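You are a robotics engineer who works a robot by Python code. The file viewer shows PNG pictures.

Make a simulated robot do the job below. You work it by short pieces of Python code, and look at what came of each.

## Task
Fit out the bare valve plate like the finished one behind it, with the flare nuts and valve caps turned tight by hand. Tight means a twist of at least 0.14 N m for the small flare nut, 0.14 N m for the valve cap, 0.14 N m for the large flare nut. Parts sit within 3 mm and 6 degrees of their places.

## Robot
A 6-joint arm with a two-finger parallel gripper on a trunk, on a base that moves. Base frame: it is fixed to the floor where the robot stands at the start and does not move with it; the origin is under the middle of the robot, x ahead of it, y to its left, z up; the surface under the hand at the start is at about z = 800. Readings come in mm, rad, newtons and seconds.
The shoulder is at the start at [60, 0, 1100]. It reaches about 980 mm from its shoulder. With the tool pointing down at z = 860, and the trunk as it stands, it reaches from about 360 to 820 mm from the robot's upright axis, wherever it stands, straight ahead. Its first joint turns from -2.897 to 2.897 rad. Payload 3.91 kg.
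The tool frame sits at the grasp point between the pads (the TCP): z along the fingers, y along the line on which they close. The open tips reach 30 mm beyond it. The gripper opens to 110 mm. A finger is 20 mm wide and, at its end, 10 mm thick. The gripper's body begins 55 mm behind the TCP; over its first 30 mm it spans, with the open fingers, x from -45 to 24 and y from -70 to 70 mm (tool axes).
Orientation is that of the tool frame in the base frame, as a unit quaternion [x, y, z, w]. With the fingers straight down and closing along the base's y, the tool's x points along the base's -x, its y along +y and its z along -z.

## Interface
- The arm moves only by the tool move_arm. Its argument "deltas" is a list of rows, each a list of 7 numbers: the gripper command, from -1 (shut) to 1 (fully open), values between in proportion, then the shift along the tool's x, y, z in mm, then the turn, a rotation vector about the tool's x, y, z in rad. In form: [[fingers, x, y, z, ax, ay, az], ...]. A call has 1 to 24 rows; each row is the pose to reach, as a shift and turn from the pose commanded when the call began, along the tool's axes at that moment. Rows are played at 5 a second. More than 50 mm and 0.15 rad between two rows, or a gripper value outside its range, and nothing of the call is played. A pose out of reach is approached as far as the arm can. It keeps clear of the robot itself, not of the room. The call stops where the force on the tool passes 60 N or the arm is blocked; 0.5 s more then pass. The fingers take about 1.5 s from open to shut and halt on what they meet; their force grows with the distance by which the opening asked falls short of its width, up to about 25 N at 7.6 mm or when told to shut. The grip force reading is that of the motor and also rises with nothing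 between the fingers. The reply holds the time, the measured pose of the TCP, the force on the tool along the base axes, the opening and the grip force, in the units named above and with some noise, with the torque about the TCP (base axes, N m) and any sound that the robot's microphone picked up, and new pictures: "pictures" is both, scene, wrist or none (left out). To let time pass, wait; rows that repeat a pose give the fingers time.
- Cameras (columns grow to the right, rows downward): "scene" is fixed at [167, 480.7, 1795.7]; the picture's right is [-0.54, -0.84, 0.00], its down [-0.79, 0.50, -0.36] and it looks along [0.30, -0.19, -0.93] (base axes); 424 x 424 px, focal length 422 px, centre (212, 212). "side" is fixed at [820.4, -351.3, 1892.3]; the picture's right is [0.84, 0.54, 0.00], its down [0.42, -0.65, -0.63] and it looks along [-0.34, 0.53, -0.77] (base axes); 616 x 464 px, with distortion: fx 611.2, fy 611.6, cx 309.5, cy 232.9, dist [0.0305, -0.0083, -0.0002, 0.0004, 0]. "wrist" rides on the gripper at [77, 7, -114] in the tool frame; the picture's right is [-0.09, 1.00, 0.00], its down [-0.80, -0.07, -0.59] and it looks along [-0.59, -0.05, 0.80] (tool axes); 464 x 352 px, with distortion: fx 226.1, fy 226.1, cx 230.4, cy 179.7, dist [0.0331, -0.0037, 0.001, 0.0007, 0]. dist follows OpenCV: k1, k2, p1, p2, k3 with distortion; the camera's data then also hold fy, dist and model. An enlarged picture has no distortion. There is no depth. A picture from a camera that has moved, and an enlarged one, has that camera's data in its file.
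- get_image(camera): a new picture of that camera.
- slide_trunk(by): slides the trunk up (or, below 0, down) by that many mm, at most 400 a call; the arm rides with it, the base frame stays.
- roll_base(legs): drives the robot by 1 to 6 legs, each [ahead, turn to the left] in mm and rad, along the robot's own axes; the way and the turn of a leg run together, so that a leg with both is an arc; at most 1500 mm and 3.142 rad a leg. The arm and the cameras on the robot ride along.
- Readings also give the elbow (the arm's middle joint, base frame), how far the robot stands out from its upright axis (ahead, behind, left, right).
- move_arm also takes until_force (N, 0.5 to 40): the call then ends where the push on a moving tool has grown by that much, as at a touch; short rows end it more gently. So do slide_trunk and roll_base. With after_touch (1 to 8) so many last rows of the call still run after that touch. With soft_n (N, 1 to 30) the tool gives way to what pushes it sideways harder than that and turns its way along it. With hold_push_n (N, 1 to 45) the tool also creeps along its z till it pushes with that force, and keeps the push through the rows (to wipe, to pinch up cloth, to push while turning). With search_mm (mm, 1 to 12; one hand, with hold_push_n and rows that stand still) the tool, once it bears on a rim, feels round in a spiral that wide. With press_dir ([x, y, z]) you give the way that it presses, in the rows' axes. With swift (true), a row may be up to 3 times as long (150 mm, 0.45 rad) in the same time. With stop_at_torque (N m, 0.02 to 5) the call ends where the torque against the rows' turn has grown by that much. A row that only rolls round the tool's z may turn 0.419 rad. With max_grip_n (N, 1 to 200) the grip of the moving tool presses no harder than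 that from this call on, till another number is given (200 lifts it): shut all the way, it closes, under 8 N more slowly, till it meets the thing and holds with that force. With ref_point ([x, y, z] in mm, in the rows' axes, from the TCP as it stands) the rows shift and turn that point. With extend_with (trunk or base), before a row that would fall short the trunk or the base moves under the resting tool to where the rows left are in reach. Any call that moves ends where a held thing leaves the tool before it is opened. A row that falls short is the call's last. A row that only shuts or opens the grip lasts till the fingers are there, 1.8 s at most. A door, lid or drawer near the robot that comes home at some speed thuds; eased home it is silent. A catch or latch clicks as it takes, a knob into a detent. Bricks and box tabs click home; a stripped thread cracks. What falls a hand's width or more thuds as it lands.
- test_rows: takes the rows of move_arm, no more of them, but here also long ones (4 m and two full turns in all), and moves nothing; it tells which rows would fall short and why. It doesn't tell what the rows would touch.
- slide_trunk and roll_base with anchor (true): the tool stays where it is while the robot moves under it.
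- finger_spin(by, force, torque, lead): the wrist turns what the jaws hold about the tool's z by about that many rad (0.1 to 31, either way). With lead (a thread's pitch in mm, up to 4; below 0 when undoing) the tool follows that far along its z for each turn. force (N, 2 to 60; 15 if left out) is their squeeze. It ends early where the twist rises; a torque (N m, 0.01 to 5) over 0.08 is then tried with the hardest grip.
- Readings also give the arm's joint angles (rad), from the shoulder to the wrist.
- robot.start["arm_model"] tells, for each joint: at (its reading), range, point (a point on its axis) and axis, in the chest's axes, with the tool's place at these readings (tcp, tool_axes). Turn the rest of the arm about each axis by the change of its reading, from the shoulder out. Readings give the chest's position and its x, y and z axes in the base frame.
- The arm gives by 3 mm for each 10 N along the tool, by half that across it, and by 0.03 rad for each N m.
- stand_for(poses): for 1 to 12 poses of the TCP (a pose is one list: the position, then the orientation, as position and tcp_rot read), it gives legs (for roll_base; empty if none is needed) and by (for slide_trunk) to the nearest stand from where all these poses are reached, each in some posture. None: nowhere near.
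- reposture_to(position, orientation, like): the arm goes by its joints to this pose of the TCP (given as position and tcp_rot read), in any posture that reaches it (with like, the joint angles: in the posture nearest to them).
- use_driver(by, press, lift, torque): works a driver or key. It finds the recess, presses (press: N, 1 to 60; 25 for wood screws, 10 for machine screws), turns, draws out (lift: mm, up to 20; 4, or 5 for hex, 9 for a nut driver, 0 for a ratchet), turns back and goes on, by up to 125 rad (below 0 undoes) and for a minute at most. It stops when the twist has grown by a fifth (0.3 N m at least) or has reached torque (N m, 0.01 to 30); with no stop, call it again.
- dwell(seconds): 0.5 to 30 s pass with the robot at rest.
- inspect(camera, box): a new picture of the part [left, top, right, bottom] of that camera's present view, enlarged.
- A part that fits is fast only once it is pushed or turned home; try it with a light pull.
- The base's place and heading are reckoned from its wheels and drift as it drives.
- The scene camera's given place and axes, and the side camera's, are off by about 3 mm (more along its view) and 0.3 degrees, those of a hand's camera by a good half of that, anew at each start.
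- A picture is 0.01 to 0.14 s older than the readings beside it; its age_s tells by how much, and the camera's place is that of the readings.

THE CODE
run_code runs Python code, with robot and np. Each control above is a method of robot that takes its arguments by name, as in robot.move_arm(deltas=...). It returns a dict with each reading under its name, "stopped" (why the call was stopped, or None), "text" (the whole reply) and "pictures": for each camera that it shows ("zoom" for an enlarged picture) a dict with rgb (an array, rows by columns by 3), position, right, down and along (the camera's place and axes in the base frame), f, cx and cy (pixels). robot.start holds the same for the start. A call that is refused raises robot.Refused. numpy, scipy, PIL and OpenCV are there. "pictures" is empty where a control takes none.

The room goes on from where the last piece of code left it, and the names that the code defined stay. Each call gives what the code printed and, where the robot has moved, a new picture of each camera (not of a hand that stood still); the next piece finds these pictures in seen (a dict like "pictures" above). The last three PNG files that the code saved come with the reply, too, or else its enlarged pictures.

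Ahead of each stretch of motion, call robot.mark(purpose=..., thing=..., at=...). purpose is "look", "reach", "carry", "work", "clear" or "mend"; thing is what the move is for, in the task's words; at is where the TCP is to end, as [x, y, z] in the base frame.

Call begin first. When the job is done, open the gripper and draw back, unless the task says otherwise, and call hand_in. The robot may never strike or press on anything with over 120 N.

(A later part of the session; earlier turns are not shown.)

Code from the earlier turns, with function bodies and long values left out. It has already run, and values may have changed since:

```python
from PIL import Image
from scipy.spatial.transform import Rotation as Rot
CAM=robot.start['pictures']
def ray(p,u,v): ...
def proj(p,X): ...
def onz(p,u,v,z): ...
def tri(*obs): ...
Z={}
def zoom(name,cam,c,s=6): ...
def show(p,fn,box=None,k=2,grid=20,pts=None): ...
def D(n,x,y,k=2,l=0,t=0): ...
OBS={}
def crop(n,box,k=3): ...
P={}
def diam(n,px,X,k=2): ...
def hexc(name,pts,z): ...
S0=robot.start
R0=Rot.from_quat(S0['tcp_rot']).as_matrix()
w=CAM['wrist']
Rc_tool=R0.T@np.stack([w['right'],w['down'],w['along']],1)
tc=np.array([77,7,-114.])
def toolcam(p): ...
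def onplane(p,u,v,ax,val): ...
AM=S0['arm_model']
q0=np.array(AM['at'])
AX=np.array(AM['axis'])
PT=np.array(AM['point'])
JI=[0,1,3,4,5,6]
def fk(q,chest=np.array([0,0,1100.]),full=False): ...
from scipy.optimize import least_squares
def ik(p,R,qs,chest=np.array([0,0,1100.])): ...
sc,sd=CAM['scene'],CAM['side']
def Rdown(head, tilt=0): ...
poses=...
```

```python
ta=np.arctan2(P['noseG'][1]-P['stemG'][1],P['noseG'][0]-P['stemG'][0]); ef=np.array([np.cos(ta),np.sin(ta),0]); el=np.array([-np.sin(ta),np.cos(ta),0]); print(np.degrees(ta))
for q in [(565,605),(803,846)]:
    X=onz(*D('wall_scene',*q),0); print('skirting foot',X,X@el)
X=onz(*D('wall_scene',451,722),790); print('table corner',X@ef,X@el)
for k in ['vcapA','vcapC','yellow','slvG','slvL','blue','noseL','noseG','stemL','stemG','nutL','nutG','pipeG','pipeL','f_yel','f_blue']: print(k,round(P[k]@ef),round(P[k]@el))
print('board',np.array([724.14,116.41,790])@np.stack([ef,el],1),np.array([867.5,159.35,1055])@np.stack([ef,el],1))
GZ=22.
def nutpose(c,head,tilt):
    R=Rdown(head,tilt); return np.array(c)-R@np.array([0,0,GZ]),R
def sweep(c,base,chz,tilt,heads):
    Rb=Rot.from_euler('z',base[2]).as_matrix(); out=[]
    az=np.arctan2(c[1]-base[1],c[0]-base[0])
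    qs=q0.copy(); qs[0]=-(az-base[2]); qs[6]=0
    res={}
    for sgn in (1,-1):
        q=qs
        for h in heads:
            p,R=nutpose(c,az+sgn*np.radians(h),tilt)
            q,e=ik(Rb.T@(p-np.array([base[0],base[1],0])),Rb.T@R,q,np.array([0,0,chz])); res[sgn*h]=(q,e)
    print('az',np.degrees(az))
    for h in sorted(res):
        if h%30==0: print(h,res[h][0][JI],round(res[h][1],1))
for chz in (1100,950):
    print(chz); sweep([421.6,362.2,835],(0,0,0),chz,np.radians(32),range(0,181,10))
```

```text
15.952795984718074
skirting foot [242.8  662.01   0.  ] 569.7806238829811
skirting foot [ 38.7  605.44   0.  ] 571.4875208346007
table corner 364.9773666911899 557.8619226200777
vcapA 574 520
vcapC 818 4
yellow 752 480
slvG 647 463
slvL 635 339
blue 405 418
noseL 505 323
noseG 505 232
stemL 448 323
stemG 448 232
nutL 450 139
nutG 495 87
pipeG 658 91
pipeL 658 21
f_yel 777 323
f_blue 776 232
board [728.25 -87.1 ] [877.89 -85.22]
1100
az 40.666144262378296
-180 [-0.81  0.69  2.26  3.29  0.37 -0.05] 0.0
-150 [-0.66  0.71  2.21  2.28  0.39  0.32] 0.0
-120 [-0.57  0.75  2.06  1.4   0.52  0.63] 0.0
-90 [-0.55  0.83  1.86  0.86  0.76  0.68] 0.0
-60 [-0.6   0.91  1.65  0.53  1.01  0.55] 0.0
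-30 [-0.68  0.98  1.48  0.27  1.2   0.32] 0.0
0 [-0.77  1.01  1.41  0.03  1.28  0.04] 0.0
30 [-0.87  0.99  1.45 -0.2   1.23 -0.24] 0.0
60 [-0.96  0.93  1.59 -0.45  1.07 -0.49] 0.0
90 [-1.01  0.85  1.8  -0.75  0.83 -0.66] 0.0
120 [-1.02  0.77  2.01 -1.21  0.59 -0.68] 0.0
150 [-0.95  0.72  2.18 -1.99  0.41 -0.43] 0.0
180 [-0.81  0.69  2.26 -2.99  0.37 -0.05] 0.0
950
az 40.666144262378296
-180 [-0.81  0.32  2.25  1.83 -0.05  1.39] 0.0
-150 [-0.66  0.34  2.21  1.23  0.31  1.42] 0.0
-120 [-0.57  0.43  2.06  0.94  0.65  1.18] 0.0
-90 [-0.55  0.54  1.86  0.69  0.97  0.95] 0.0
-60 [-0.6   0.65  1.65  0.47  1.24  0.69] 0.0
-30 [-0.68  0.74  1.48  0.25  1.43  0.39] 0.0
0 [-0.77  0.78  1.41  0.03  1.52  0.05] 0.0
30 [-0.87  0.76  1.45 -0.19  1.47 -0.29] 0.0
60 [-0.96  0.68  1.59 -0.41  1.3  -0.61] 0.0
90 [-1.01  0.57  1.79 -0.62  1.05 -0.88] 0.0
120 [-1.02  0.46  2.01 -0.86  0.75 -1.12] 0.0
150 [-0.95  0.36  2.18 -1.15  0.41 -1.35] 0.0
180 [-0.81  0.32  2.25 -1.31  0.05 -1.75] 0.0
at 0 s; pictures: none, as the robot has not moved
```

```python
from scipy.spatial.transform import Slerp
from scipy.interpolate import PchipInterpolator
rad=np.radians; deg=np.degrees
ST=dict(p=np.array([425.,60,1094.4]),R=R0.copy(),g=1.0,last=S0)
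LOG=[]
def gw(w): return float(np.clip(w/55.-1,-1,1))
def rowsof(poses):
    out=[];prev=np.zeros(3)
    for p,R,g in poses:
        rv=Rot.from_matrix(ST['R'].T@R).as_rotvec(); a=np.linalg.norm(rv)
        if a>1e-6:
            alt=rv*(1-2*np.pi/a)
            if np.linalg.norm(alt-prev)<np.linalg.norm(rv-prev): rv=alt
        prev=rv
        out.append([float(g)]+[float(x) for x in ST['R'].T@(p-ST['p'])]+[float(x) for x in rv])
    return out
def meas(r): return np.array(r['position'],float),Rot.from_quat(r['tcp_rot']).as_matrix()
def brief(r):
    p,R=meas(r)
    print('t',r['time_s'],'stop',r['stopped'],'pos',p,'d',p-ST['p'],'drot',np.round(Rot.from_matrix(R@ST['R'].T).as_rotvec(),4).tolist(),'F',r['wrist_force'],'M',r['ft_torque'],'w',r['grip_width'],r['grip_force'])
    known={'stopped','text','time_s','position','tcp_rot','wrist_force','ft_torque','grip_width','grip_force','joint angles','elbow','trunk travel left (down, up)','robot x, y, heading','stands out','chest position','chest axes','pictures'}
    ex={k:v for k,v in r.items() if k not in known}
    if ex: print('   ',ex)
def play(poses,**kw):
    r=None
    for i in range(0,len(poses),24):
        ch=poses[i:i+24]
        r=robot.move_arm(deltas=rowsof(ch),**kw); ST['last']=r; ST['g']=ch[-1][2]
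        if r['stopped'] or 'hold_push_n' in kw or 'soft_n' in kw:
            ST['p'],ST['R']=meas(r); LOG.append((None,None,r)); brief(r)
            if r['stopped']: break
        else:
            ST['p'],ST['R']=ch[-1][0].copy(),ch[-1][1].copy(); LOG.append((ST['p'].copy(),ST['R'].copy(),r)); brief(r)
    return r
def headtilt(R):
    y=R[:,1]; h=np.arctan2(y[1],y[0])-np.pi/2
    return h,np.arctan2(R[2,0],-R[2,2])
def path(wps,v=38.,w=0.13,start=None,ease=0.25):
    """wps: (tcp, heading, tilt, grip); smooth path from the commanded pose; headings are unwrapped by the caller"""
    if start is None:
        h,t=headtilt(ST['R']); h+=2*np.pi*np.round((ST.get('h',0)-h)/(2*np.pi)); start=(ST['p'],h,t,ST['g'])
    K=np.array([np.r_[a,b,c,d] for a,b,c,d in [start]+list(wps)])
    seg=np.maximum(np.linalg.norm(np.diff(K[:,:3],axis=0),axis=1)/v,np.hypot(np.diff(K[:,3]),np.diff(K[:,4]))/w)
    s=np.r_[0,np.cumsum(np.maximum(seg,1e-3))]; f=PchipInterpolator(s,K)
    ss=np.linspace(0,s[-1],600); Q=f(ss)
    c=np.r_[0,np.cumsum(np.maximum(np.linalg.norm(np.diff(Q[:,:3],axis=0),axis=1)/v,np.hypot(np.diff(Q[:,3]),np.diff(Q[:,4]))/w)+1e-9)]
    n=max(2,int(np.ceil(c[-1]+2.0))); vel=np.ones(n); 
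    for i,x in enumerate([0.35,0.7]):
        if n>2*i+1: vel[i]=min(vel[i],x); vel[-1-i]=min(vel[-1-i],x)
    tt=np.cumsum(vel)/vel.sum()*c[-1]
    Q=f(np.interp(tt,c,ss)); ST['hplan']=Q[-1,3]
    return [(q[:3],Rdown(q[3],q[4]),q[5]) for q in Q]
def go(wps,v=38.,w=0.13,**kw):
    ps=path(wps,v,w); r=play(ps,**kw); ST['h']=ST['hplan']; return r
def boxpts(lo,hi,st=6):
    g=[np.linspace(a,b,max(2,int((b-a)/st)+1)) for a,b in zip(lo,hi)]
    return np.array(np.meshgrid(*g)).reshape(3,-1).T
def cylpts(r,z0,z1):
    return np.array([[r*np.cos(a),r*np.sin(a),z] for a in np.linspace(0,6.28,30) for z in np.linspace(z0,z1,12)])
BODY=np.vstack([boxpts([-24,-58,-112],[24,58,-55]),boxpts([-46,-22,-115],[-24,22,-62]),cylpts(48,-250,-112),boxpts([35,-6,-138],[75,18,-120]),
   tc+boxpts([-17,-17,-32],[17,17,1])@Rc_tool.T])
def gpts(w):
    f=np.vstack([boxpts([-10,0,0],[10,10,30],5),boxpts([-11,0,-55],[11,15,0],5)])+[0,w/2,0]
    return BODY,np.vstack([f,f*[1,-1,1]])
OBST={k:(P[k].copy(),r) for k,r in dict(pipeG=8,pipeL=5,slvG=17,slvL=13.5,f_yel=14,f_blue=17,f_capL=14,f_capG=14,nutL=13,nutG=16,vcapA=14,vcapC=14,blue=11,yellow=8,stemL=10,stemG=10,noseL=8,noseG=11).items()}
TZ=792.
def clear(poses,skip=(),n=4):
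    best={}
    for p,R,g in poses:
        b,f=gpts((g+1)*55)
        for nm,pts in (('body',b),('fing',f)):
            X=pts@R.T+p; d={}
            for k,(c,r) in OBST.items():
                if k in skip and nm=='fing': continue
                dr=np.hypot(X[:,0]-c[0],X[:,1]-c[1])-r; dz=X[:,2]-c[2]
                d[k]=np.where((dr<0)&(dz<0),np.maximum(dr,dz),np.hypot(np.maximum(dr,0),np.maximum(dz,0))).min()
            d['wall']=(572-X@el).min(); d['table']=X[:,2].min()-TZ
            F=X@ef; db=np.maximum((728+(X[:,2]-790)*150/265-F)*0.87,0); d['board']=np.hypot(np.maximum(X@el+85,0),np.hypot(db,np.maximum(X[:,2]-1058,0))).min()
            for k,x in d.items(): best[nm+':'+k]=min(best.get(nm+':'+k,1e9),x)
    return [(k,round(float(x),1)) for k,x in sorted(best.items(),key=lambda a:a[1])[:n]]
def tcp_for(G,h,t,gz,gx=0): return np.array(G,float)-Rdown(h,t)@np.array([gx,0,gz])
hC,tC=rad(-19),rad(-10)
gC=tcp_for([785.8,228.9,799],hC,tC,27)
ps=path([(np.array([640,190,1030.]),hC*0.7,tC*0.7,gw(60)),(gC+[-6,2,85],hC,tC,gw(46))])
print(len(ps),clear(ps),clear([(gC,Rdown(hC,tC),gw(46))],skip=['vcapC']))
print(robot.test_rows(deltas=rowsof(ps+[(gC,Rdown(hC,tC),0)]))['text'])
for h in (61,121):
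    g=tcp_for([409.4,657.3,798],rad(h),rad(-12),27); print(h,clear([(g,Rdown(rad(h),rad(-12)),gw(46))],skip=['vcapA']))
```

```text
14 [('body:board', 53.8), ('fing:board', 58.0), ('fing:pipeL', 74.1), ('fing:vcapC', 75.0)] [('fing:table', 2.3), ('body:board', 36.2), ('body:pipeG', 46.0), ('fing:board', 54.4)]
every row is in reach
61 [('fing:table', 1.0), ('body:wall', 7.0), ('fing:wall', 21.9), ('body:slvG', 23.2)]
121 [('fing:table', 1.0), ('body:slvG', 16.8), ('body:wall', 21.2), ('fing:slvG', 32.8)]
at 0 s; pictures: scene, wrist, side
```

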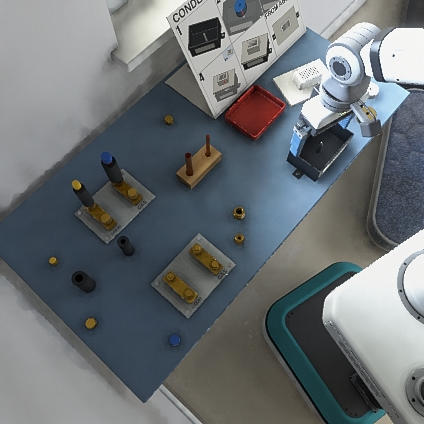

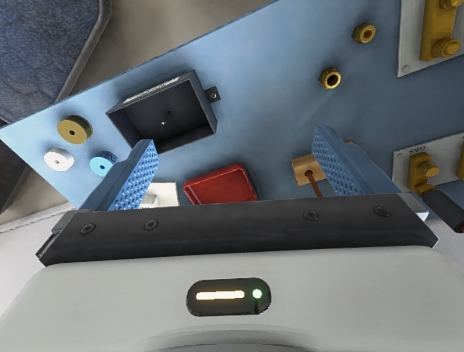

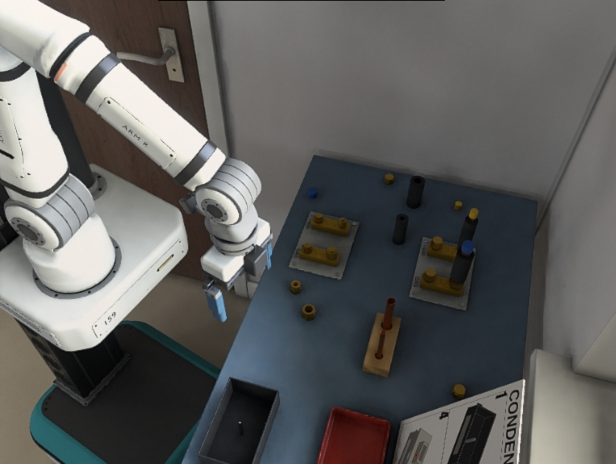

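```python
zoom('s1','wrist',(118,226)); zoom('s2','wrist',(346,213)); zoom('t1','wrist',(146,152)); zoom('t2','wrist',(322,140))
zoom('gs6','side',(236,266)); zoom('gc6','scene',(330,128)); zoom('w0d','wrist',(190,110),4); zoom('box_scene','scene',(312,160)); zoom('w0e','wrist',(312,172))
im=np.vstack([np.hstack([show(Z['s1'],None,[0,120,464,240],1.5),show(Z['s2'],None,[0,120,464,240],1.5)]),np.hstack([show(Z['t1'],None,None,1.5),show(Z['t2'],None,None,1.5)])])
Image.fromarray(im).save('m1.png'); print(im.shape)
show(Z['gs6'],'gs6.png'); show(Z['gc6'],'gc6.png')
```

```text
(711, 1392, 3)
at 0 s; pictures: m1.png, gs6.png, gc6.png
```

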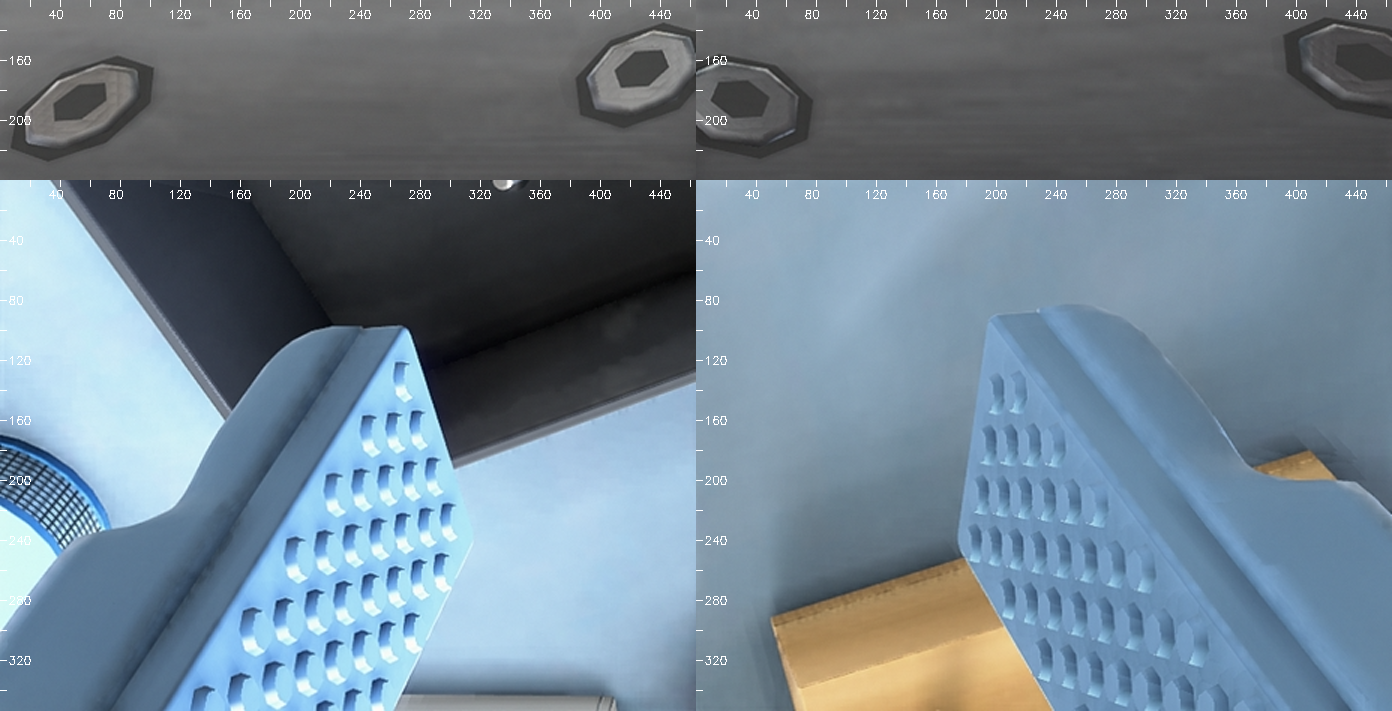

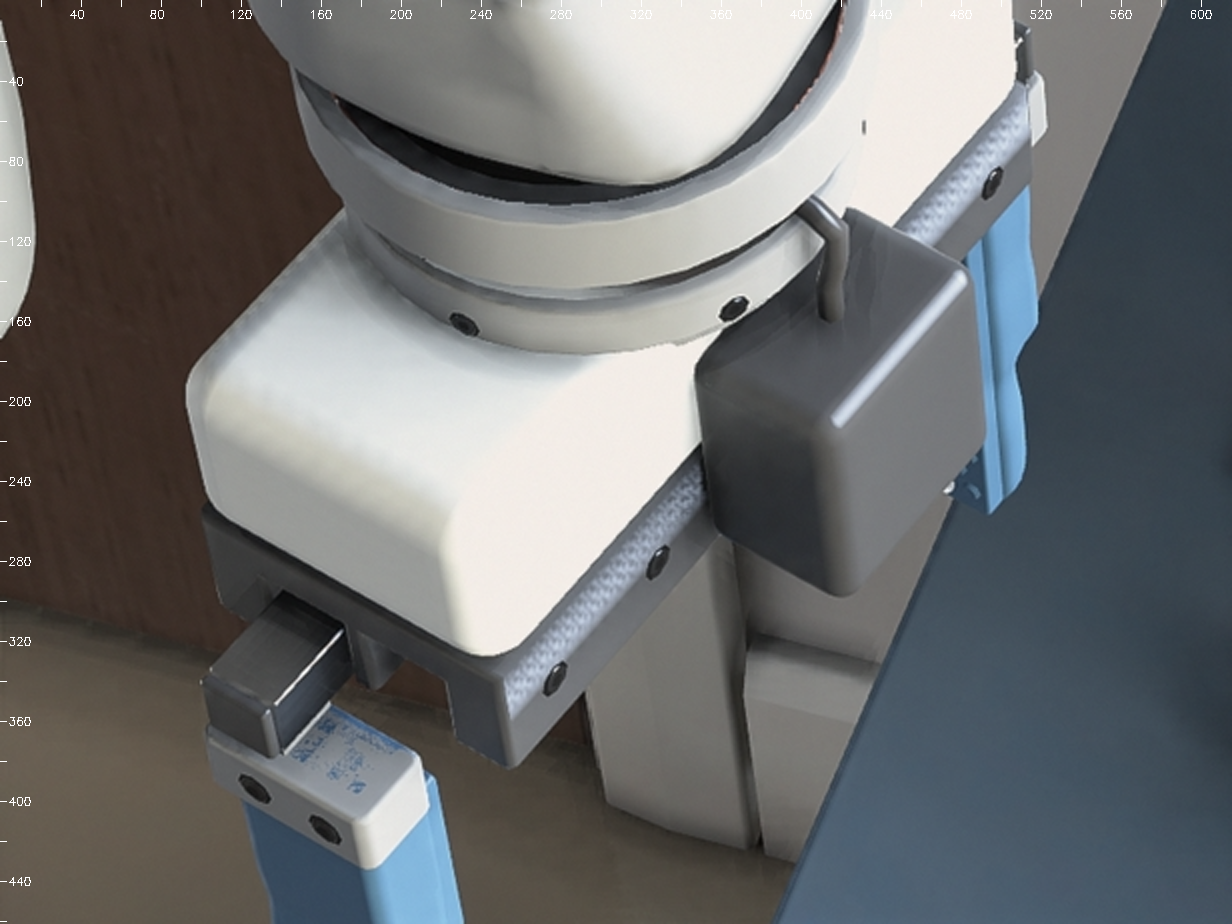

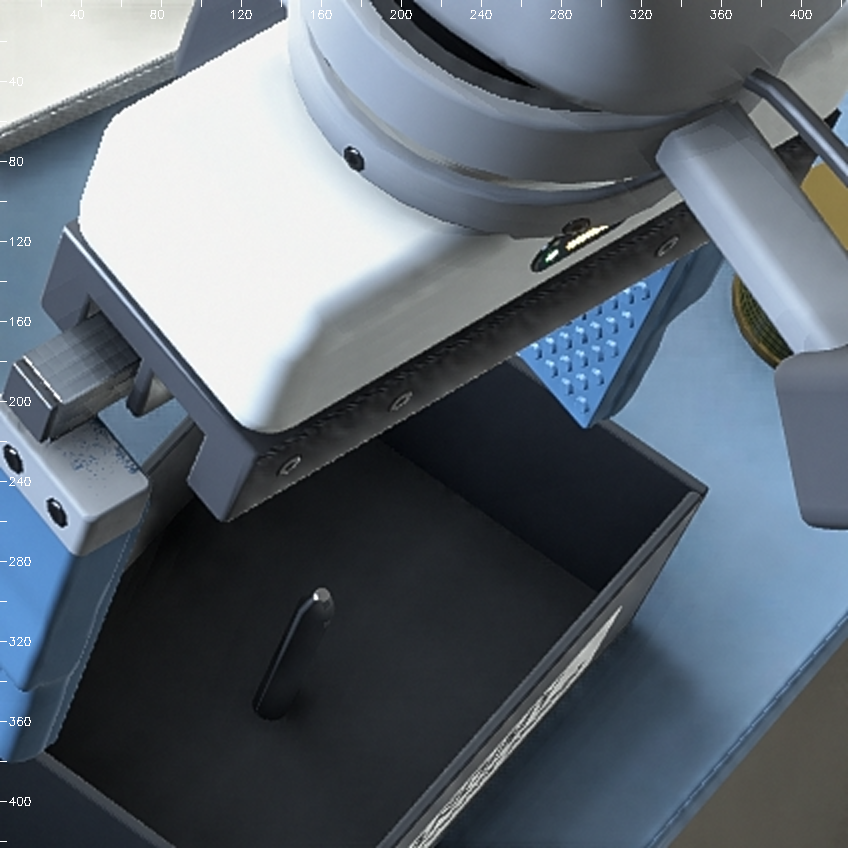

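```python
def camname(p):
    if np.allclose(p['position'],CAM['scene']['position'],atol=0.2): return 'scene'
    if np.allclose(p['position'],CAM['side']['position'],atol=0.2): return 'side'
    return 'wrist'
def axes(p):
    U,_,Vt=np.linalg.svd(np.stack([p['right'],p['down'],p['along']],1)); return U@Vt
Rc_nom=axes(dict(right=[-0.0872,0.9962,0],down=[-0.8009,-0.0701,-0.5947],along=[-0.5924,-0.0518,0.8039])); tc=np.array([77.,6.7,-114])
def pkey(p): return tuple(np.round(np.r_[p['position'],p['along']*100],2))
for z in Z.values(): z['wp']=CAM['wrist']
_zoom=zoom
def zoom(name,cam,c,s=6):
    z=_zoom(name,cam,c,s); z['wp']=z if cam=='wrist' else robot.get_image(camera='wrist')['pictures']['wrist']; return z
CAL=dict(scene=np.zeros(6),side=np.zeros(6),wrist=np.zeros(6),pose={},tp=np.array([24.5,25.,52.,-63.5,9.3,29.5]))
def toolpose(wp,C=None):
    C=C or CAL; R=axes(wp)@Rc_nom.T; t=np.array(wp['position'])-R@tc
    d=C['pose'].get(pkey(wp))
    if d is not None: t=t+d[:3]; R=Rot.from_rotvec(d[3:]).as_matrix()@R
    return t,R
def fix(p,C=None,intool=False):
    C=C or CAL; n=camname(p); q=dict(p); d=C[n]
    if n=='wrist':
        Rc=Rot.from_rotvec(d[3:]).as_matrix()@Rc_nom; t=tc+d[:3]
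        if not intool:
            tt,R=toolpose(p,C); Rc=R@Rc; t=tt+R@t
    else:
        Rc=Rot.from_rotvec(d[3:]).as_matrix()@axes(p); t=np.array(p['position'])+d[:3]
        if intool:
            tt,R=toolpose(p['wp'],C); Rc=R.T@Rc; t=R.T@(t-tt)
    q['position']=t; q['right'],q['down'],q['along']=Rc.T; return q
TOBS=[]  # (function of tool params, pic,u,v)
def screw(sx,iy): return lambda t: np.array([sx*t[0],np.sign(iy)*t[abs(iy)],t[3]])
def tipc(sx,sy,w): return lambda t: np.array([sx*t[4],sy*w/2,t[5]])
TOBS+=[(screw(1,-2),*D('s1',80,101,1.5,0,120),2.),(screw(1,-1),*D('s1',642,68,1.5,0,120),2.),(screw(1,1),*D('s2',740-696,99,1.5,0,120),2.),(screw(1,2),*D('s2',1366-696,62,1.5,0,120),2.)]
TOBS+=[(screw(-1,-2),*D('gs6',555,678),1.),(screw(-1,-1),*D('gs6',657,563),1.),(screw(-1,2),*D('gs6',993,183),1.)]
TOBS+=[(screw(1,2),*D('gc6',289,466),1.),(screw(1,1),*D('gc6',400,401),1.),(screw(1,-1),*D('gc6',667,246),1.)]
TOBS+=[(tipc(1,-1,109.8),*D('t1',406,326-180,1.5),2.),(tipc(-1,-1,109.8),*D('t1',472,544-180,1.5),2.),(tipc(1,1,109.8),*D('t2',989-696,318-180,1.5),2.),(tipc(-1,1,109.8),*D('t2',958-696,541-180,1.5),2.)]
OBS.pop('vcapA2',None)
OBS['holeL'].append(D('g_w',772,347)); OBS['pin']=[D('gc6',320,595),D('g_w',188,146),D('base_side',892,790)]
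def BA(verbose=True,sp=0.3,sr=0.0006):
    names=[k for k in OBS if len(OBS[k])>=2]
    keys=sorted({pkey(o[0]) for k in names for o in OBS[k] if camname(o[0])=='wrist'}|{pkey(o[1]['wp']) for o in TOBS})
    X0=np.array([tri(*[(fix(p),u,v) for p,u,v in OBS[k]])[0] for k in names])
    x0=np.r_[CAL['scene'],CAL['side'],CAL['wrist'],CAL['tp'],np.concatenate([CAL['pose'].get(k,np.zeros(6)) for k in keys]),X0.ravel()]
    def unpack(x):
        C=dict(scene=x[:6],side=x[6:12],wrist=x[12:18],tp=x[18:24],pose={k:x[24+6*i:30+6*i] for i,k in enumerate(keys)})
        return C,x[24+6*len(keys):].reshape(-1,3)
    def res(x,lab=None):
        C,X=unpack(x); r=[]; cache={}
        for k,Xk in zip(names,X):
            for p,u,v in OBS[k]:
                if id(p) not in cache: cache[id(p)]=fix(p,C)
                e=(proj(cache[id(p)],Xk)-[u,v])/0.6; r.append(e)
                if lab is not None: lab.append((k,camname(p),e*0.6))
        for f,p,u,v,s in TOBS:
            e=(proj(fix(p,C,True),f(C['tp']))-[u,v])/s; r.append(e)
            if lab is not None: lab.append(('tool',camname(p),e*s))
        r.append(C['scene']/np.r_[[3.]*3,[.005]*3]); r.append(C['side']/np.r_[[3.]*3,[.005]*3]); r.append(C['wrist']/np.r_[[2.]*3,[.003]*3])
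        r.append((C['tp']-[24.5,25,52,-63.5,9.3,29.7])/[1,3,3,1.5,1,0.5])
        for k in keys: r.append(C['pose'][k]/np.r_[[sp]*3,[sr]*3])
        return np.concatenate(r)
    sc_=np.r_[np.tile([1,1,1,.001,.001,.001],3),np.ones(6),np.tile([1,1,1,.001,.001,.001],len(keys)),np.ones(X0.size)]
    s=least_squares(lambda y:res(x0+y*sc_),np.zeros(len(x0)),method='lm',diff_step=None,max_nfev=len(x0)*6)
    x=x0+s.x*sc_; C,X=unpack(x); CAL.update(C)
    for k,Xk in zip(names,X): P[k]=Xk
    cov=np.linalg.inv(s.jac.T@s.jac); sdv=np.sqrt(np.diag(cov))
    if verbose:
        lab=[];res(x,lab); print('rms',np.sqrt(np.mean(s.fun**2)))
        for n in ['scene','side','wrist']: print(n,C[n][:3],C[n][3:]*1000)
        print('wrist sd',sdv[12:18],'tp',C['tp'])
        for k in keys: print('pose',C['pose'][k][:3],C['pose'][k][3:]*1000)
        print('worst',[(a,b,np.round(c,1).tolist()) for a,b,c in sorted(lab,key=lambda a:-np.linalg.norm(a[2]))[:6]])
        o=24+6*len(keys)
        for i,k in enumerate(names):
            if k in ('vcapA','vcapC','stemG','stemL','noseG','noseL','blk3b','pipeG','pipeL'): print(k,P[k],sdv[o+3*i:o+3*i+3])
import time; t=time.time(); BA(); print(time.time()-t)
```

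```text
rms 0.44333255642054037
scene [-0.38 -2.82 -1.92] [-3.11 -3.66 -0.03]
side [-3.7  -1.02 -0.23] [ 1.92 -2.54  3.36]
wrist [-2.08 -1.66  1.72] [2.31 0.73 0.37]
wrist sd [0.3  0.13 0.53 0.95 1.9  1.17] tp [ 22.9   25.14  45.79 -62.53   9.55  29.42]
pose [0.04 0.04 0.02] [-0.07  0.23 -0.01]
worst [('tool', 'wrist', [-1.6, 3.4]), ('tool', 'wrist', [1.9, -2.8]), ('tool', 'wrist', [0.6, 1.4]), ('tool', 'side', [-0.9, 0.2]), ('tool', 'wrist', [0.3, -0.9]), ('tool', 'wrist', [-0.9, -0.1])]
stemL [343.   427.81 841.63] [0.76 1.   1.35]
noseL [396.77 443.25 847.77] [0.78 1.02 1.31]
stemG [367.83 341.56 841.65] [0.7  0.82 1.29]
noseG [421.83 356.96 848.11] [0.71 0.85 1.22]
vcapA [409.14 648.89 814.33] [1.   1.53 1.55]
vcapC [783.37 225.16 815.46] [1.22 0.85 1.38]
pipeG [605.91 264.63 917.63] [0.8  0.7  1.01]
pipeL [625.31 197.38 918.03] [0.8  0.62 1.01]
blk3b [608.67 166.86 799.1 ] [0.91 0.66 1.34]
7.849730014801025
at 0 s; pictures: none, as the robot has not moved
```

```python
TZ=799.5
def refresh():
    for k in list(OBST):
        if k in P and k not in MOVED: OBST[k]=(P[k].copy(),OBST[k][1])
MOVED=set(); refresh()
def mark(purpose,thing,at): robot.mark(purpose=purpose,thing=thing,at=[float(x) for x in at])
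gC=tcp_for([*P['vcapC'][:2],804.5],hC,tC,29.5)
hov=gC+[0,0,42]
wps=[(np.array([640,190,1020.]),hC*0.7,tC*0.7,gw(60)),(gC+[-12,0,90],hC,tC,gw(46)),(hov,hC,tC,gw(46))]
print(clear(path(wps)))
mark('reach','valve cap',gC)
r=go(wps)
def wp(): return robot.get_image(camera='wrist')['pictures']['wrist']
def state():
    w=wp(); t,R=toolpose(w,dict(pose={})); l=ST['last']; q=np.array(l['joint angles']); a,b=fk(q,np.array([0,0,l['chest position'][2]]))
    print('cam-based',t,'d',t-ST['p'],'drot mrad',Rot.from_matrix(R@ST['R'].T).as_rotvec()*1000,'fk',a,'chest',l['chest position'],'q',q[JI]); return t,R
state()
def look(name,cam,X,s=6):
    p=wp() if cam=='wrist' else CAM[cam]
    return zoom(name,cam,proj(fix(p),X),s)
def pr(n,X): return proj(fix(Z[n]),X)
look('h1a','wrist',P['vcapC'],4); look('h1s','side',ST['p']+[0,0,-10]); 
show(Z['h1a'],'h1a.png',pts=[pr('h1a',P['vcapC'])]); show(Z['h1s'],'h1s.png')
```

```text
[('fing:vcapC', 30.8), ('body:board', 37.9), ('fing:table', 44.8), ('fing:board', 51.8)]
t 3.5 stop None pos [777.9 226.5 875.4] d [-0.63 -0.33 -0.15] drot [0.0025, -0.0026, -0.001] F [0.3, 0.6, -1.0] M [0.03, -0.03, 0.02] w 46.1 0.1
    {"joints allow a turn about the tool's z of": [2.269, -3.665]}
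cam-based [779.34 225.03 876.65] d [ 0.81 -1.8   1.09] drot mrad [ 0.02 -0.5  -1.24] fk [778.86 226.92 877.72] chest [-0.6, 0.6, 1101.2] q [-0.34  1.17  0.91 -0.13  0.93  0.74]
at 4 s; pictures: scene, wrist, side, h1a.png, h1s.png
```

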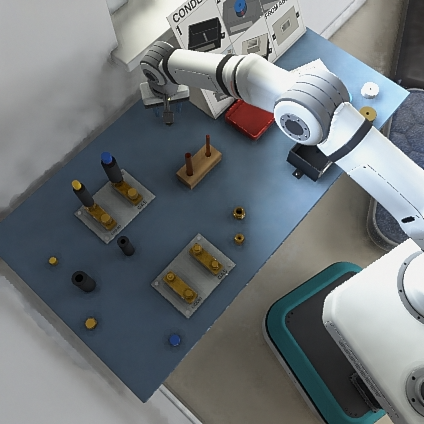

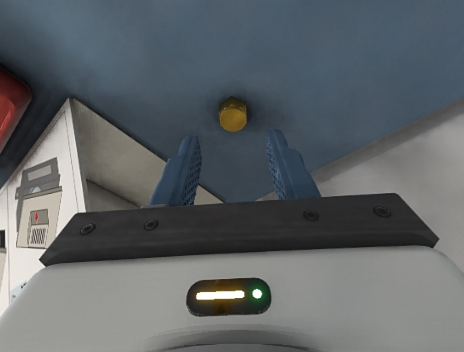

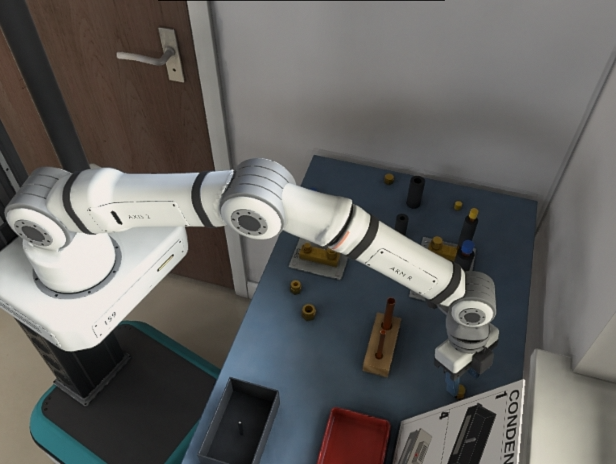

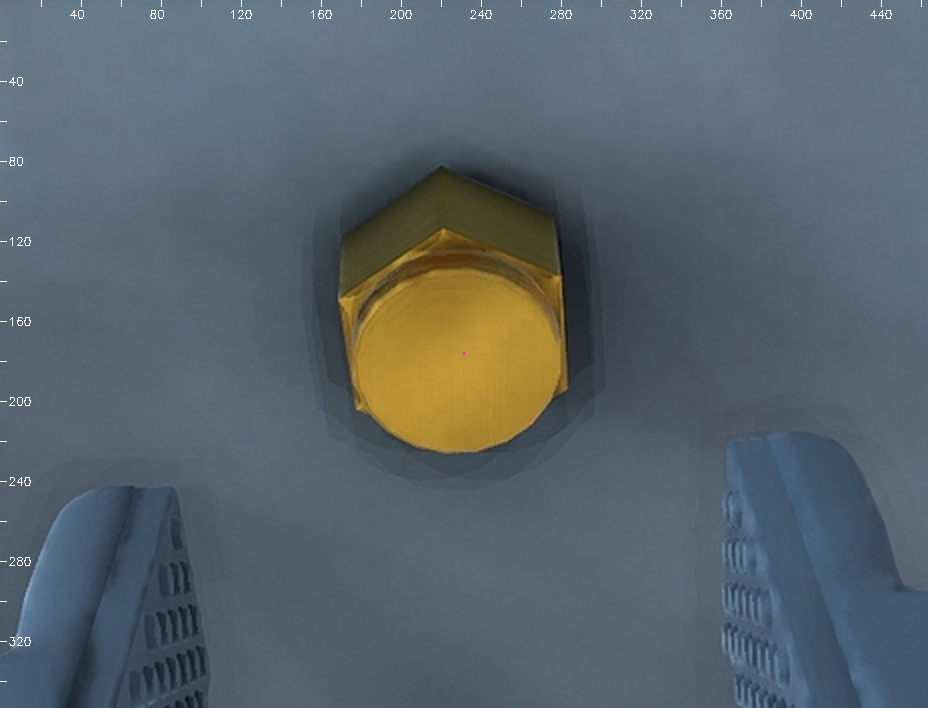

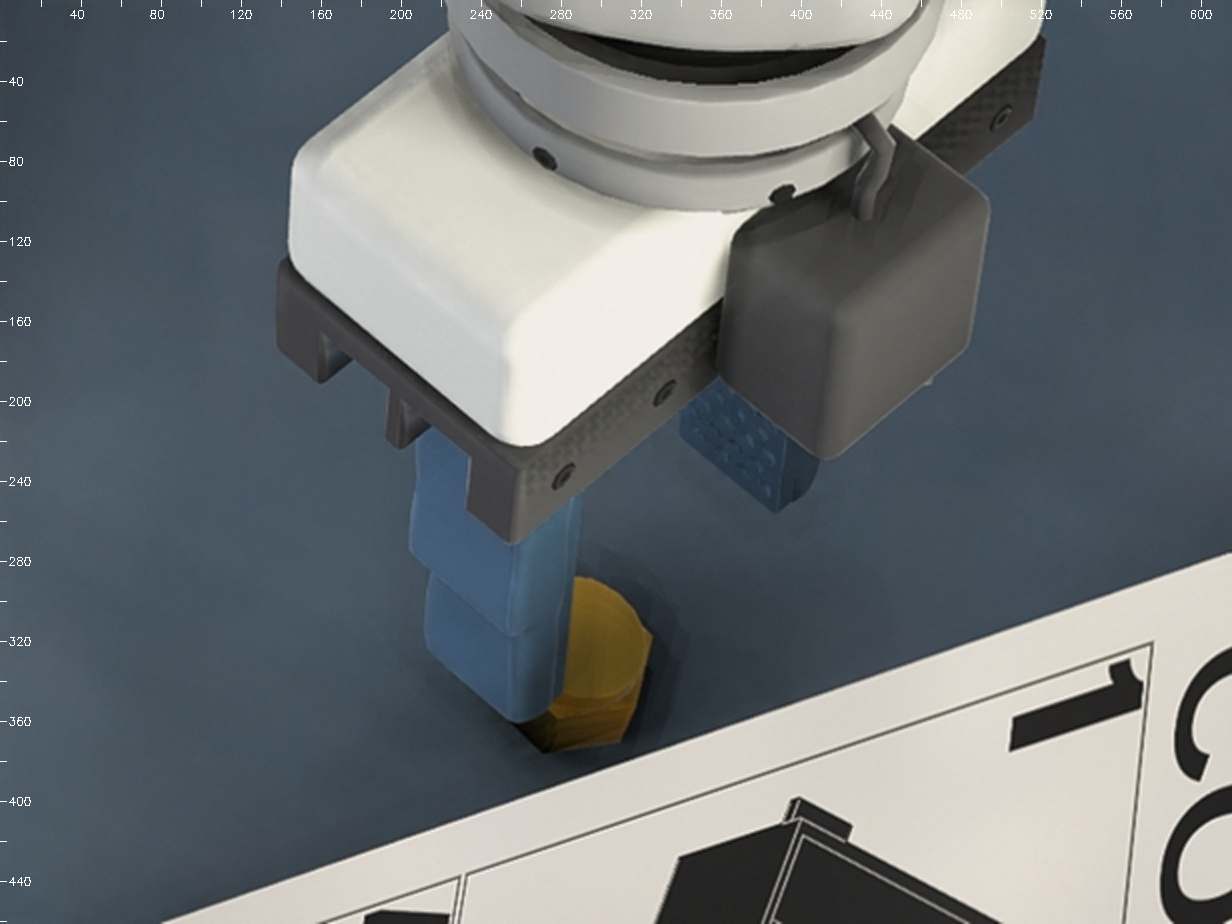

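```python
OBS['vcapC'].append(D('h1a',458,360))
TOBS+=[(screw(-1,-2),*D('h1s',563,477),1.),(screw(-1,-1),*D('h1s',665,393),1.),(screw(-1,2),*D('h1s',1002,118),1.)]
TOBS+=[(tipc(1,-1,46.1),*D('h1a',175,488),2.),(tipc(1,1,46.1),*D('h1a',729,440),2.)]
BA()
f=fix(Z['h1a'])
for q,z in [((442,167),799.5),((342,237),799.5),((555,216),799.5),((443,229),812.5),((339,299),812.5),((561,277),812.5),((568,390),812.5),((357,409),812.5)]:
    X=onz(f,*D('h1a',*q)[1:],z); d=X-P['vcapC']; print(X,round(np.hypot(*d[:2]),2),round(deg(np.arctan2(d[1],d[0]))%60,1))
def here():
    return toolpose(wp())
t,R=here(); print('true tool',t,t-ST['p'])
```

```text
rms 0.4588867030410138
scene [-0.58 -2.62 -2.85] [-3.79 -4.61 -0.7 ]
side [-4.2  -0.78 -0.68] [ 1.66 -2.67  2.83]
wrist [-1.94 -1.6   1.7 ] [ 2.77 -0.17  0.95]
wrist sd [0.22 0.11 0.52 0.85 1.31 0.94] tp [ 22.99  25.14  45.81 -62.59   9.6   29.36]
pose [ 0.09 -0.05  0.01] [-0.07  0.19 -0.09]
pose [-0.04  0.09  0.03] [-0.06  0.09 -0.04]
worst [('tool', 'wrist', [-1.3, 3.5]), ('tool', 'wrist', [2.6, -2.4]), ('tool', 'wrist', [-2.9, 1.7]), ('tool', 'wrist', [1.6, -0.3]), ('tool', 'wrist', [1.0, 1.2]), ('tool', 'wrist', [0.7, -0.9])]
stemL [343.48 427.3  841.89] [0.52 0.54 0.91]
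noseL [397.21 442.7  848.03] [0.5  0.53 0.88]
stemG [368.25 341.11 841.93] [0.47 0.48 0.85]
noseG [422.2  356.46 848.39] [0.43 0.46 0.79]
vcapA [409.71 648.08 814.62] [0.64 0.69 1.05]
vcapC [783.42 224.49 816.17] [0.4  0.32 0.66]
pipeG [606.07 264.11 917.94] [0.34 0.35 0.69]
pipeL [625.41 196.9  918.39] [0.32 0.32 0.67]
blk3b [608.81 166.36 799.67] [0.39 0.37 0.77]
[772.15 228.07 799.5 ] 11.82 42.4
[774.79 215.57 799.5 ] 12.42 46.0
[781.77 236.51 799.5 ] 12.13 37.8
[771.93 228.05 812.5 ] 12.03 42.8
[774.45 215.74 812.5 ] 12.54 44.3
[781.31 236.51 812.5 ] 12.2 40.0
[793.48 232.56 812.5 ] 12.89 38.7
[786.51 211.85 812.5 ] 13.01 43.8
true tool [779.3  225.11 876.68] [ 0.77 -1.71  1.12]
at 4 s; pictures: none, as the robot has not moved
```

```python
def upd():
    t,R=here(); ST['off']=t-ST['p']; ST['true']=(t,R); return t,R
upd()
hC=rad(-18)
gC=tcp_for([783.8,224.3,804.5],hC,tC,29.5)
mark('reach','valve cap',gC)
ps=path([(gC-ST['off'],hC,tC,gw(34))],v=14)
ps.append((ps[-1][0],ps[-1][1],-1))
r=play(ps); ST['h']=hC
state(); upd()
look('g1','wrist',P['vcapC'],5); show(Z['g1'],'g1.png',pts=[pr('g1',P['vcapC'])])
```

```text
t 5.7 stop None pos [779.3 227.5 832.2] d [ 1.14 -0.1  -0.23] drot [0.0016, 0.0019, -0.0002] F [-0.2, -0.6, 0.3] M [0.02, -0.01, 0.0] w 21.4 24.8
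    {"joints allow a turn about the tool's z of": [2.269, -3.665]}
cam-based [779.57 226.64 832.15] d [ 1.42 -0.96 -0.28] drot mrad [ 2.23  0.79 -0.65] fk [778.2  227.23 833.18] chest [-0.4, 0.7, 1101.1] q [-0.34  1.24  0.89 -0.14  0.89  0.73]
at 6 s; pictures: scene, wrist, side, g1.png
```

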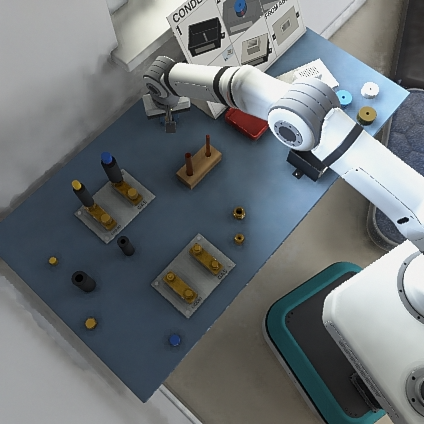

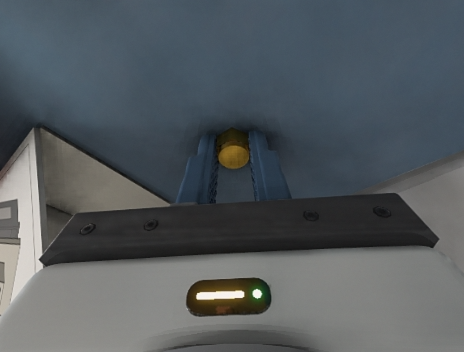

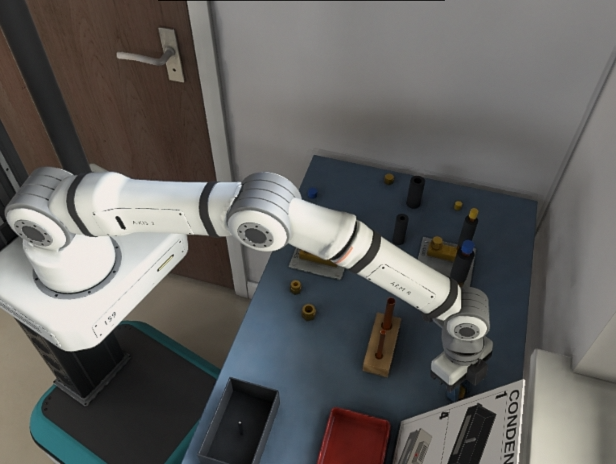

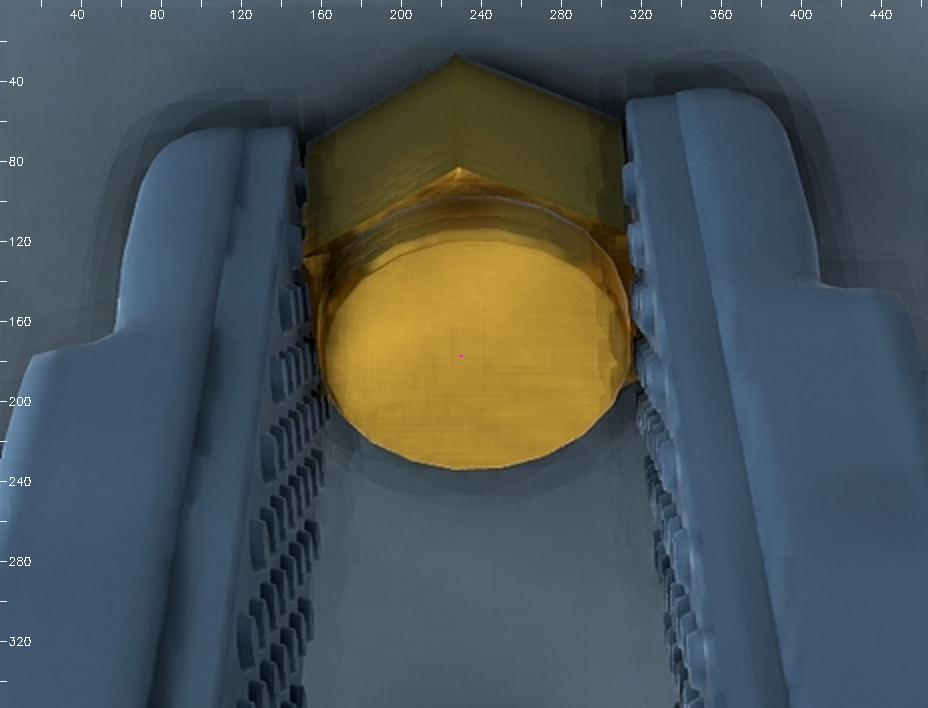

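```python
from scipy.ndimage import map_coordinates, gaussian_filter
def circpts(c,r,n,a):
    n=np.array(n,float)/np.linalg.norm(n); e1=np.array([1.,0,0])-n*n[0]; e1/=np.linalg.norm(e1); e2=np.cross(n,e1)
    return c+r*(np.outer(np.cos(a),e1)+np.outer(np.sin(a),e2)),e1,e2
def fitcirc(p,c,r,n=(0,0,1),arcs=((0,360),),win=(6,3,2),fixr=False,sign=0,out=None):
    """p: corrected picture. Fits a circle in the plane through c; returns centre, radius, edge points, rms px"""
    im=gaussian_filter(p['rgb'].astype(float),(0.7,0.7,0)); c=np.array(c,float); n=np.array(n,float)/np.linalg.norm(n)
    a=rad(np.concatenate([np.arange(x,y,3.) for x,y in arcs]))
    for W in win:
        X,e1,e2=circpts(c,r,n,a); U=proj(p,X); T_=proj(p,circpts(c,r,n,a+0.01)[0])-U; N=np.stack([T_[:,1],-T_[:,0]],1); N/=np.linalg.norm(N,axis=1)[:,None]
        N*=np.sign(((U-proj(p,c))*N).sum(1))[:,None]
        s=np.arange(-W-1,W+1.01,0.25); S=U[:,None]+N[:,None]*s[None,:,None]
        V=np.stack([map_coordinates(im[...,k],[S[...,1],S[...,0]],order=1,mode='nearest') for k in range(3)],-1)
        dV=V[:,4:]-V[:,:-4]; G=np.linalg.norm(dV,axis=2) if sign==0 else np.maximum(sign*dV.sum(2),0); sg=s[2:-2]
        i=G.argmax(1); off=[]
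        for g,j in zip(G,i):
            lo,hi=max(j-4,0),min(j+5,len(g)); w_=np.maximum(g[lo:hi]-0.5*g[j],0)+1e-9; off.append((w_*sg[lo:hi]).sum()/w_.sum())
        E=U+N*np.array(off)[:,None]; ok=(G.max(1)>4)&(E[:,0]>1)&(E[:,1]>1)&(E[:,0]<im.shape[1]-2)&(E[:,1]<im.shape[0]-2); E=E[ok]
        Y=[]
        for u,v in E:
            o,d=ray(p,u,v); Y.append(o+d*((c-o)@n)/(d@n)-c)
        Y=np.array(Y); Y=np.stack([Y@e1,Y@e2],1); mm=((c-p['position'])@p['along'])/p['f']
        f=lambda x:(np.hypot(*(Y-x[:2]).T)-(r if fixr else x[2]))/mm
        x=least_squares(f,[0,0,r],loss='cauchy',f_scale=0.5).x; e=f(x)
        c=c+x[0]*e1+x[1]*e2; r=r if fixr else x[2]
    if out is not None: out+=list(E)
    return c,r,round(float(np.median(abs(e))),2)
# cap in the hand
o=[]; c1,r1,e=fitcirc(fix(Z['h1a']),P['vcapC']+[0.3,-0.4,0],10.5,out=o); print(c1,r1,e)
o2=[]; print(fitcirc(fix(Z['c_side']),P['vcapC'],10.5,out=o2),fitcirc(fix(Z['c_scene']),P['vcapC'],10.5))
upT=Rdown(hC,tC).T@np.array([0,0,1.]); t,R=ST['true']
o3=[]; c2,r2,e=fitcirc(fix(Z['g1'],intool=True),R.T@(onz(fix(Z['g1']),*D('g1',477,349)[1:],816.2)-t),10.5,upT,out=o3); print(c2,r2,e)
camT=fix(Z['g1'],intool=True)['position']; capT=camT+(c2-camT)*r1/r2; print('by size',capT)
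hS=rad(195)
def tcp_held(X,h,t,Gt): return np.array(X,float)-Rdown(h,t)@Gt
hov=tcp_held(P['stemG']+[0,0,16.5+26],hS,tC,c2)
wps=[(ST['p']+[-6,4,60],hC,tC,-1),(np.array([700,262,985.]),rad(10),tC,-1),(np.array([540,305,990.]),rad(100),tC,-1),(hov+[8,-2,32],rad(188),tC,-1),(hov,hS,tC,-1)]
ps=path(wps,w=0.14); MOVED.add('vcapC'); OBST.pop('vcapC'); refresh()
print(len(ps),clear([(a,b,gw(22)) for a,b,c in ps]))
print(robot.test_rows(deltas=rowsof(ps[1::2][:24]))['text'])
```

```text
[783.8  224.14 816.17] 10.353849714665053 0.26
(array([783.25, 224.48, 816.17]), np.float64(10.325417190953498), 0.21) (array([783.47, 224.56, 816.17]), np.float64(10.370021332504757), 0.18)
[-1.52 -0.02 16.46] 10.349024283964775 0.4
by size [-1.56 -0.02 16.52]
31 [('fing:table', 14.8), ('fing:stemG', 27.5), ('body:board', 34.5), ('fing:pipeG', 41.1)]
every row is in reach
at 6 s; pictures: scene, wrist, side
```

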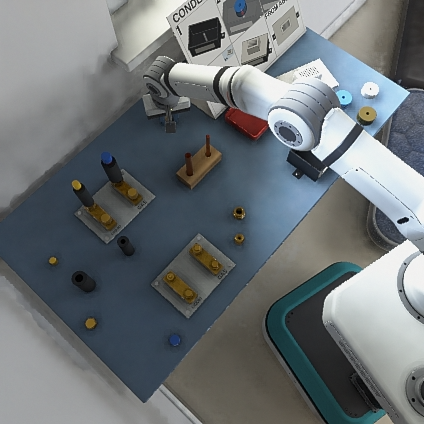

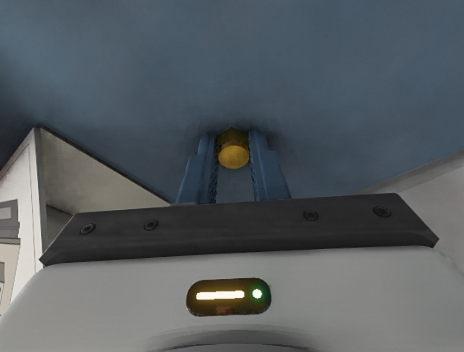

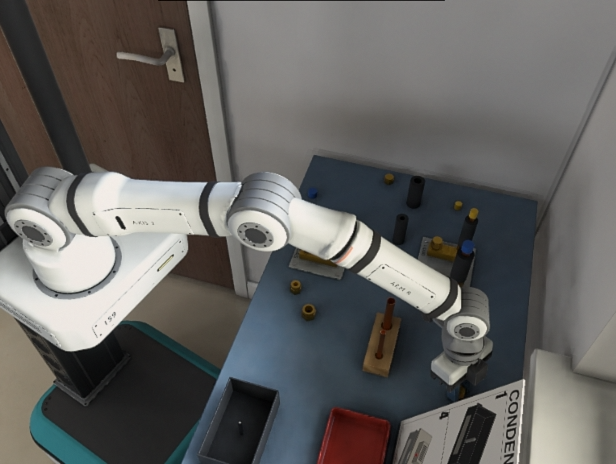

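```python
def go(wps,v=38.,w=0.13,**kw):
    ps=path(wps,v,w)
    while len(ps)>24:
        v*=1.04; w*=1.04; ps=path(wps,v,w)
    rw=np.array([[0]*7]+rowsof(ps)); RR=Rot.from_rotvec(rw[:,4:])
    if np.linalg.norm(np.diff(rw[:,1:4],axis=0),axis=1).max()>49.5 or max((RR[1:]*RR[:-1].inv()).magnitude().max(),np.linalg.norm(np.diff(rw[:,4:],axis=0),axis=1).max())>0.149: kw['swift']=True; print('swift',v,w)
    r=play(ps,**kw); ST['h']=ST['hplan']; return r
GT=np.array([-1.53,-0.02,16.5])
hov=tcp_held(P['stemG']+[0,0,16.5+26],hS,tC,GT)
wps=[(ST['p']+[-6,4,55],rad(-12),tC,-1),(np.array([700,262,985.]),rad(22),tC,-1),(np.array([540,305,990.]),rad(105),tC,-1),(hov+[8,-2,30],rad(186),tC,-1),(hov,hS,tC,-1)]
print(clear([(a,b,gw(22)) for a,b,c in path(wps)]))
mark('carry','valve cap',tcp_held(P['stemG']+[0,0,10],hS,tC,GT))
r=go(wps,v=42,w=0.14); state()
look('h2a','wrist',P['stemG']+[0,0,12],4); look('h2s','side',P['stemG']+[0,0,45]); 
show(Z['h2a'],'h2a.png',pts=[pr('h2a',P['stemG'])]); show(Z['h2s'],'h2s.png',pts=[pr('h2s',P['stemG'])])
```

```text
[('fing:table', 14.6), ('fing:stemG', 27.5), ('body:board', 34.4), ('fing:pipeG', 41.5)]
swift 53.14339877683201 0.17714466258944003
t 7.4 stop stopped in row 7: the held thing left the tool; the commanded pose is now the measured one pos [700.4 262.4 981.9] d [0. 0. 0.] drot [0.0, 0.0, 0.0] F [-0.4, 0.5, -0.3] M [0.01, 0.0, 0.02] w 0.0 19.6
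    {"joints allow a turn about the tool's z of": [2.967, -2.967], 'stopped in row 7': 'the held thing left the tool; the commanded pose is now the measured one'}
cam-based [701.1  261.17 984.23] d [ 0.7  -1.23  2.33] drot mrad [ 0.43 -1.34 -2.16] fk [699.41 262.06 982.6 ] chest [1.3, 0.1, 1099.4] q [-0.39  0.82  1.29  0.    0.84 -0.01]
at 7 s; pictures: scene, wrist, side, h2a.png, h2s.png
```

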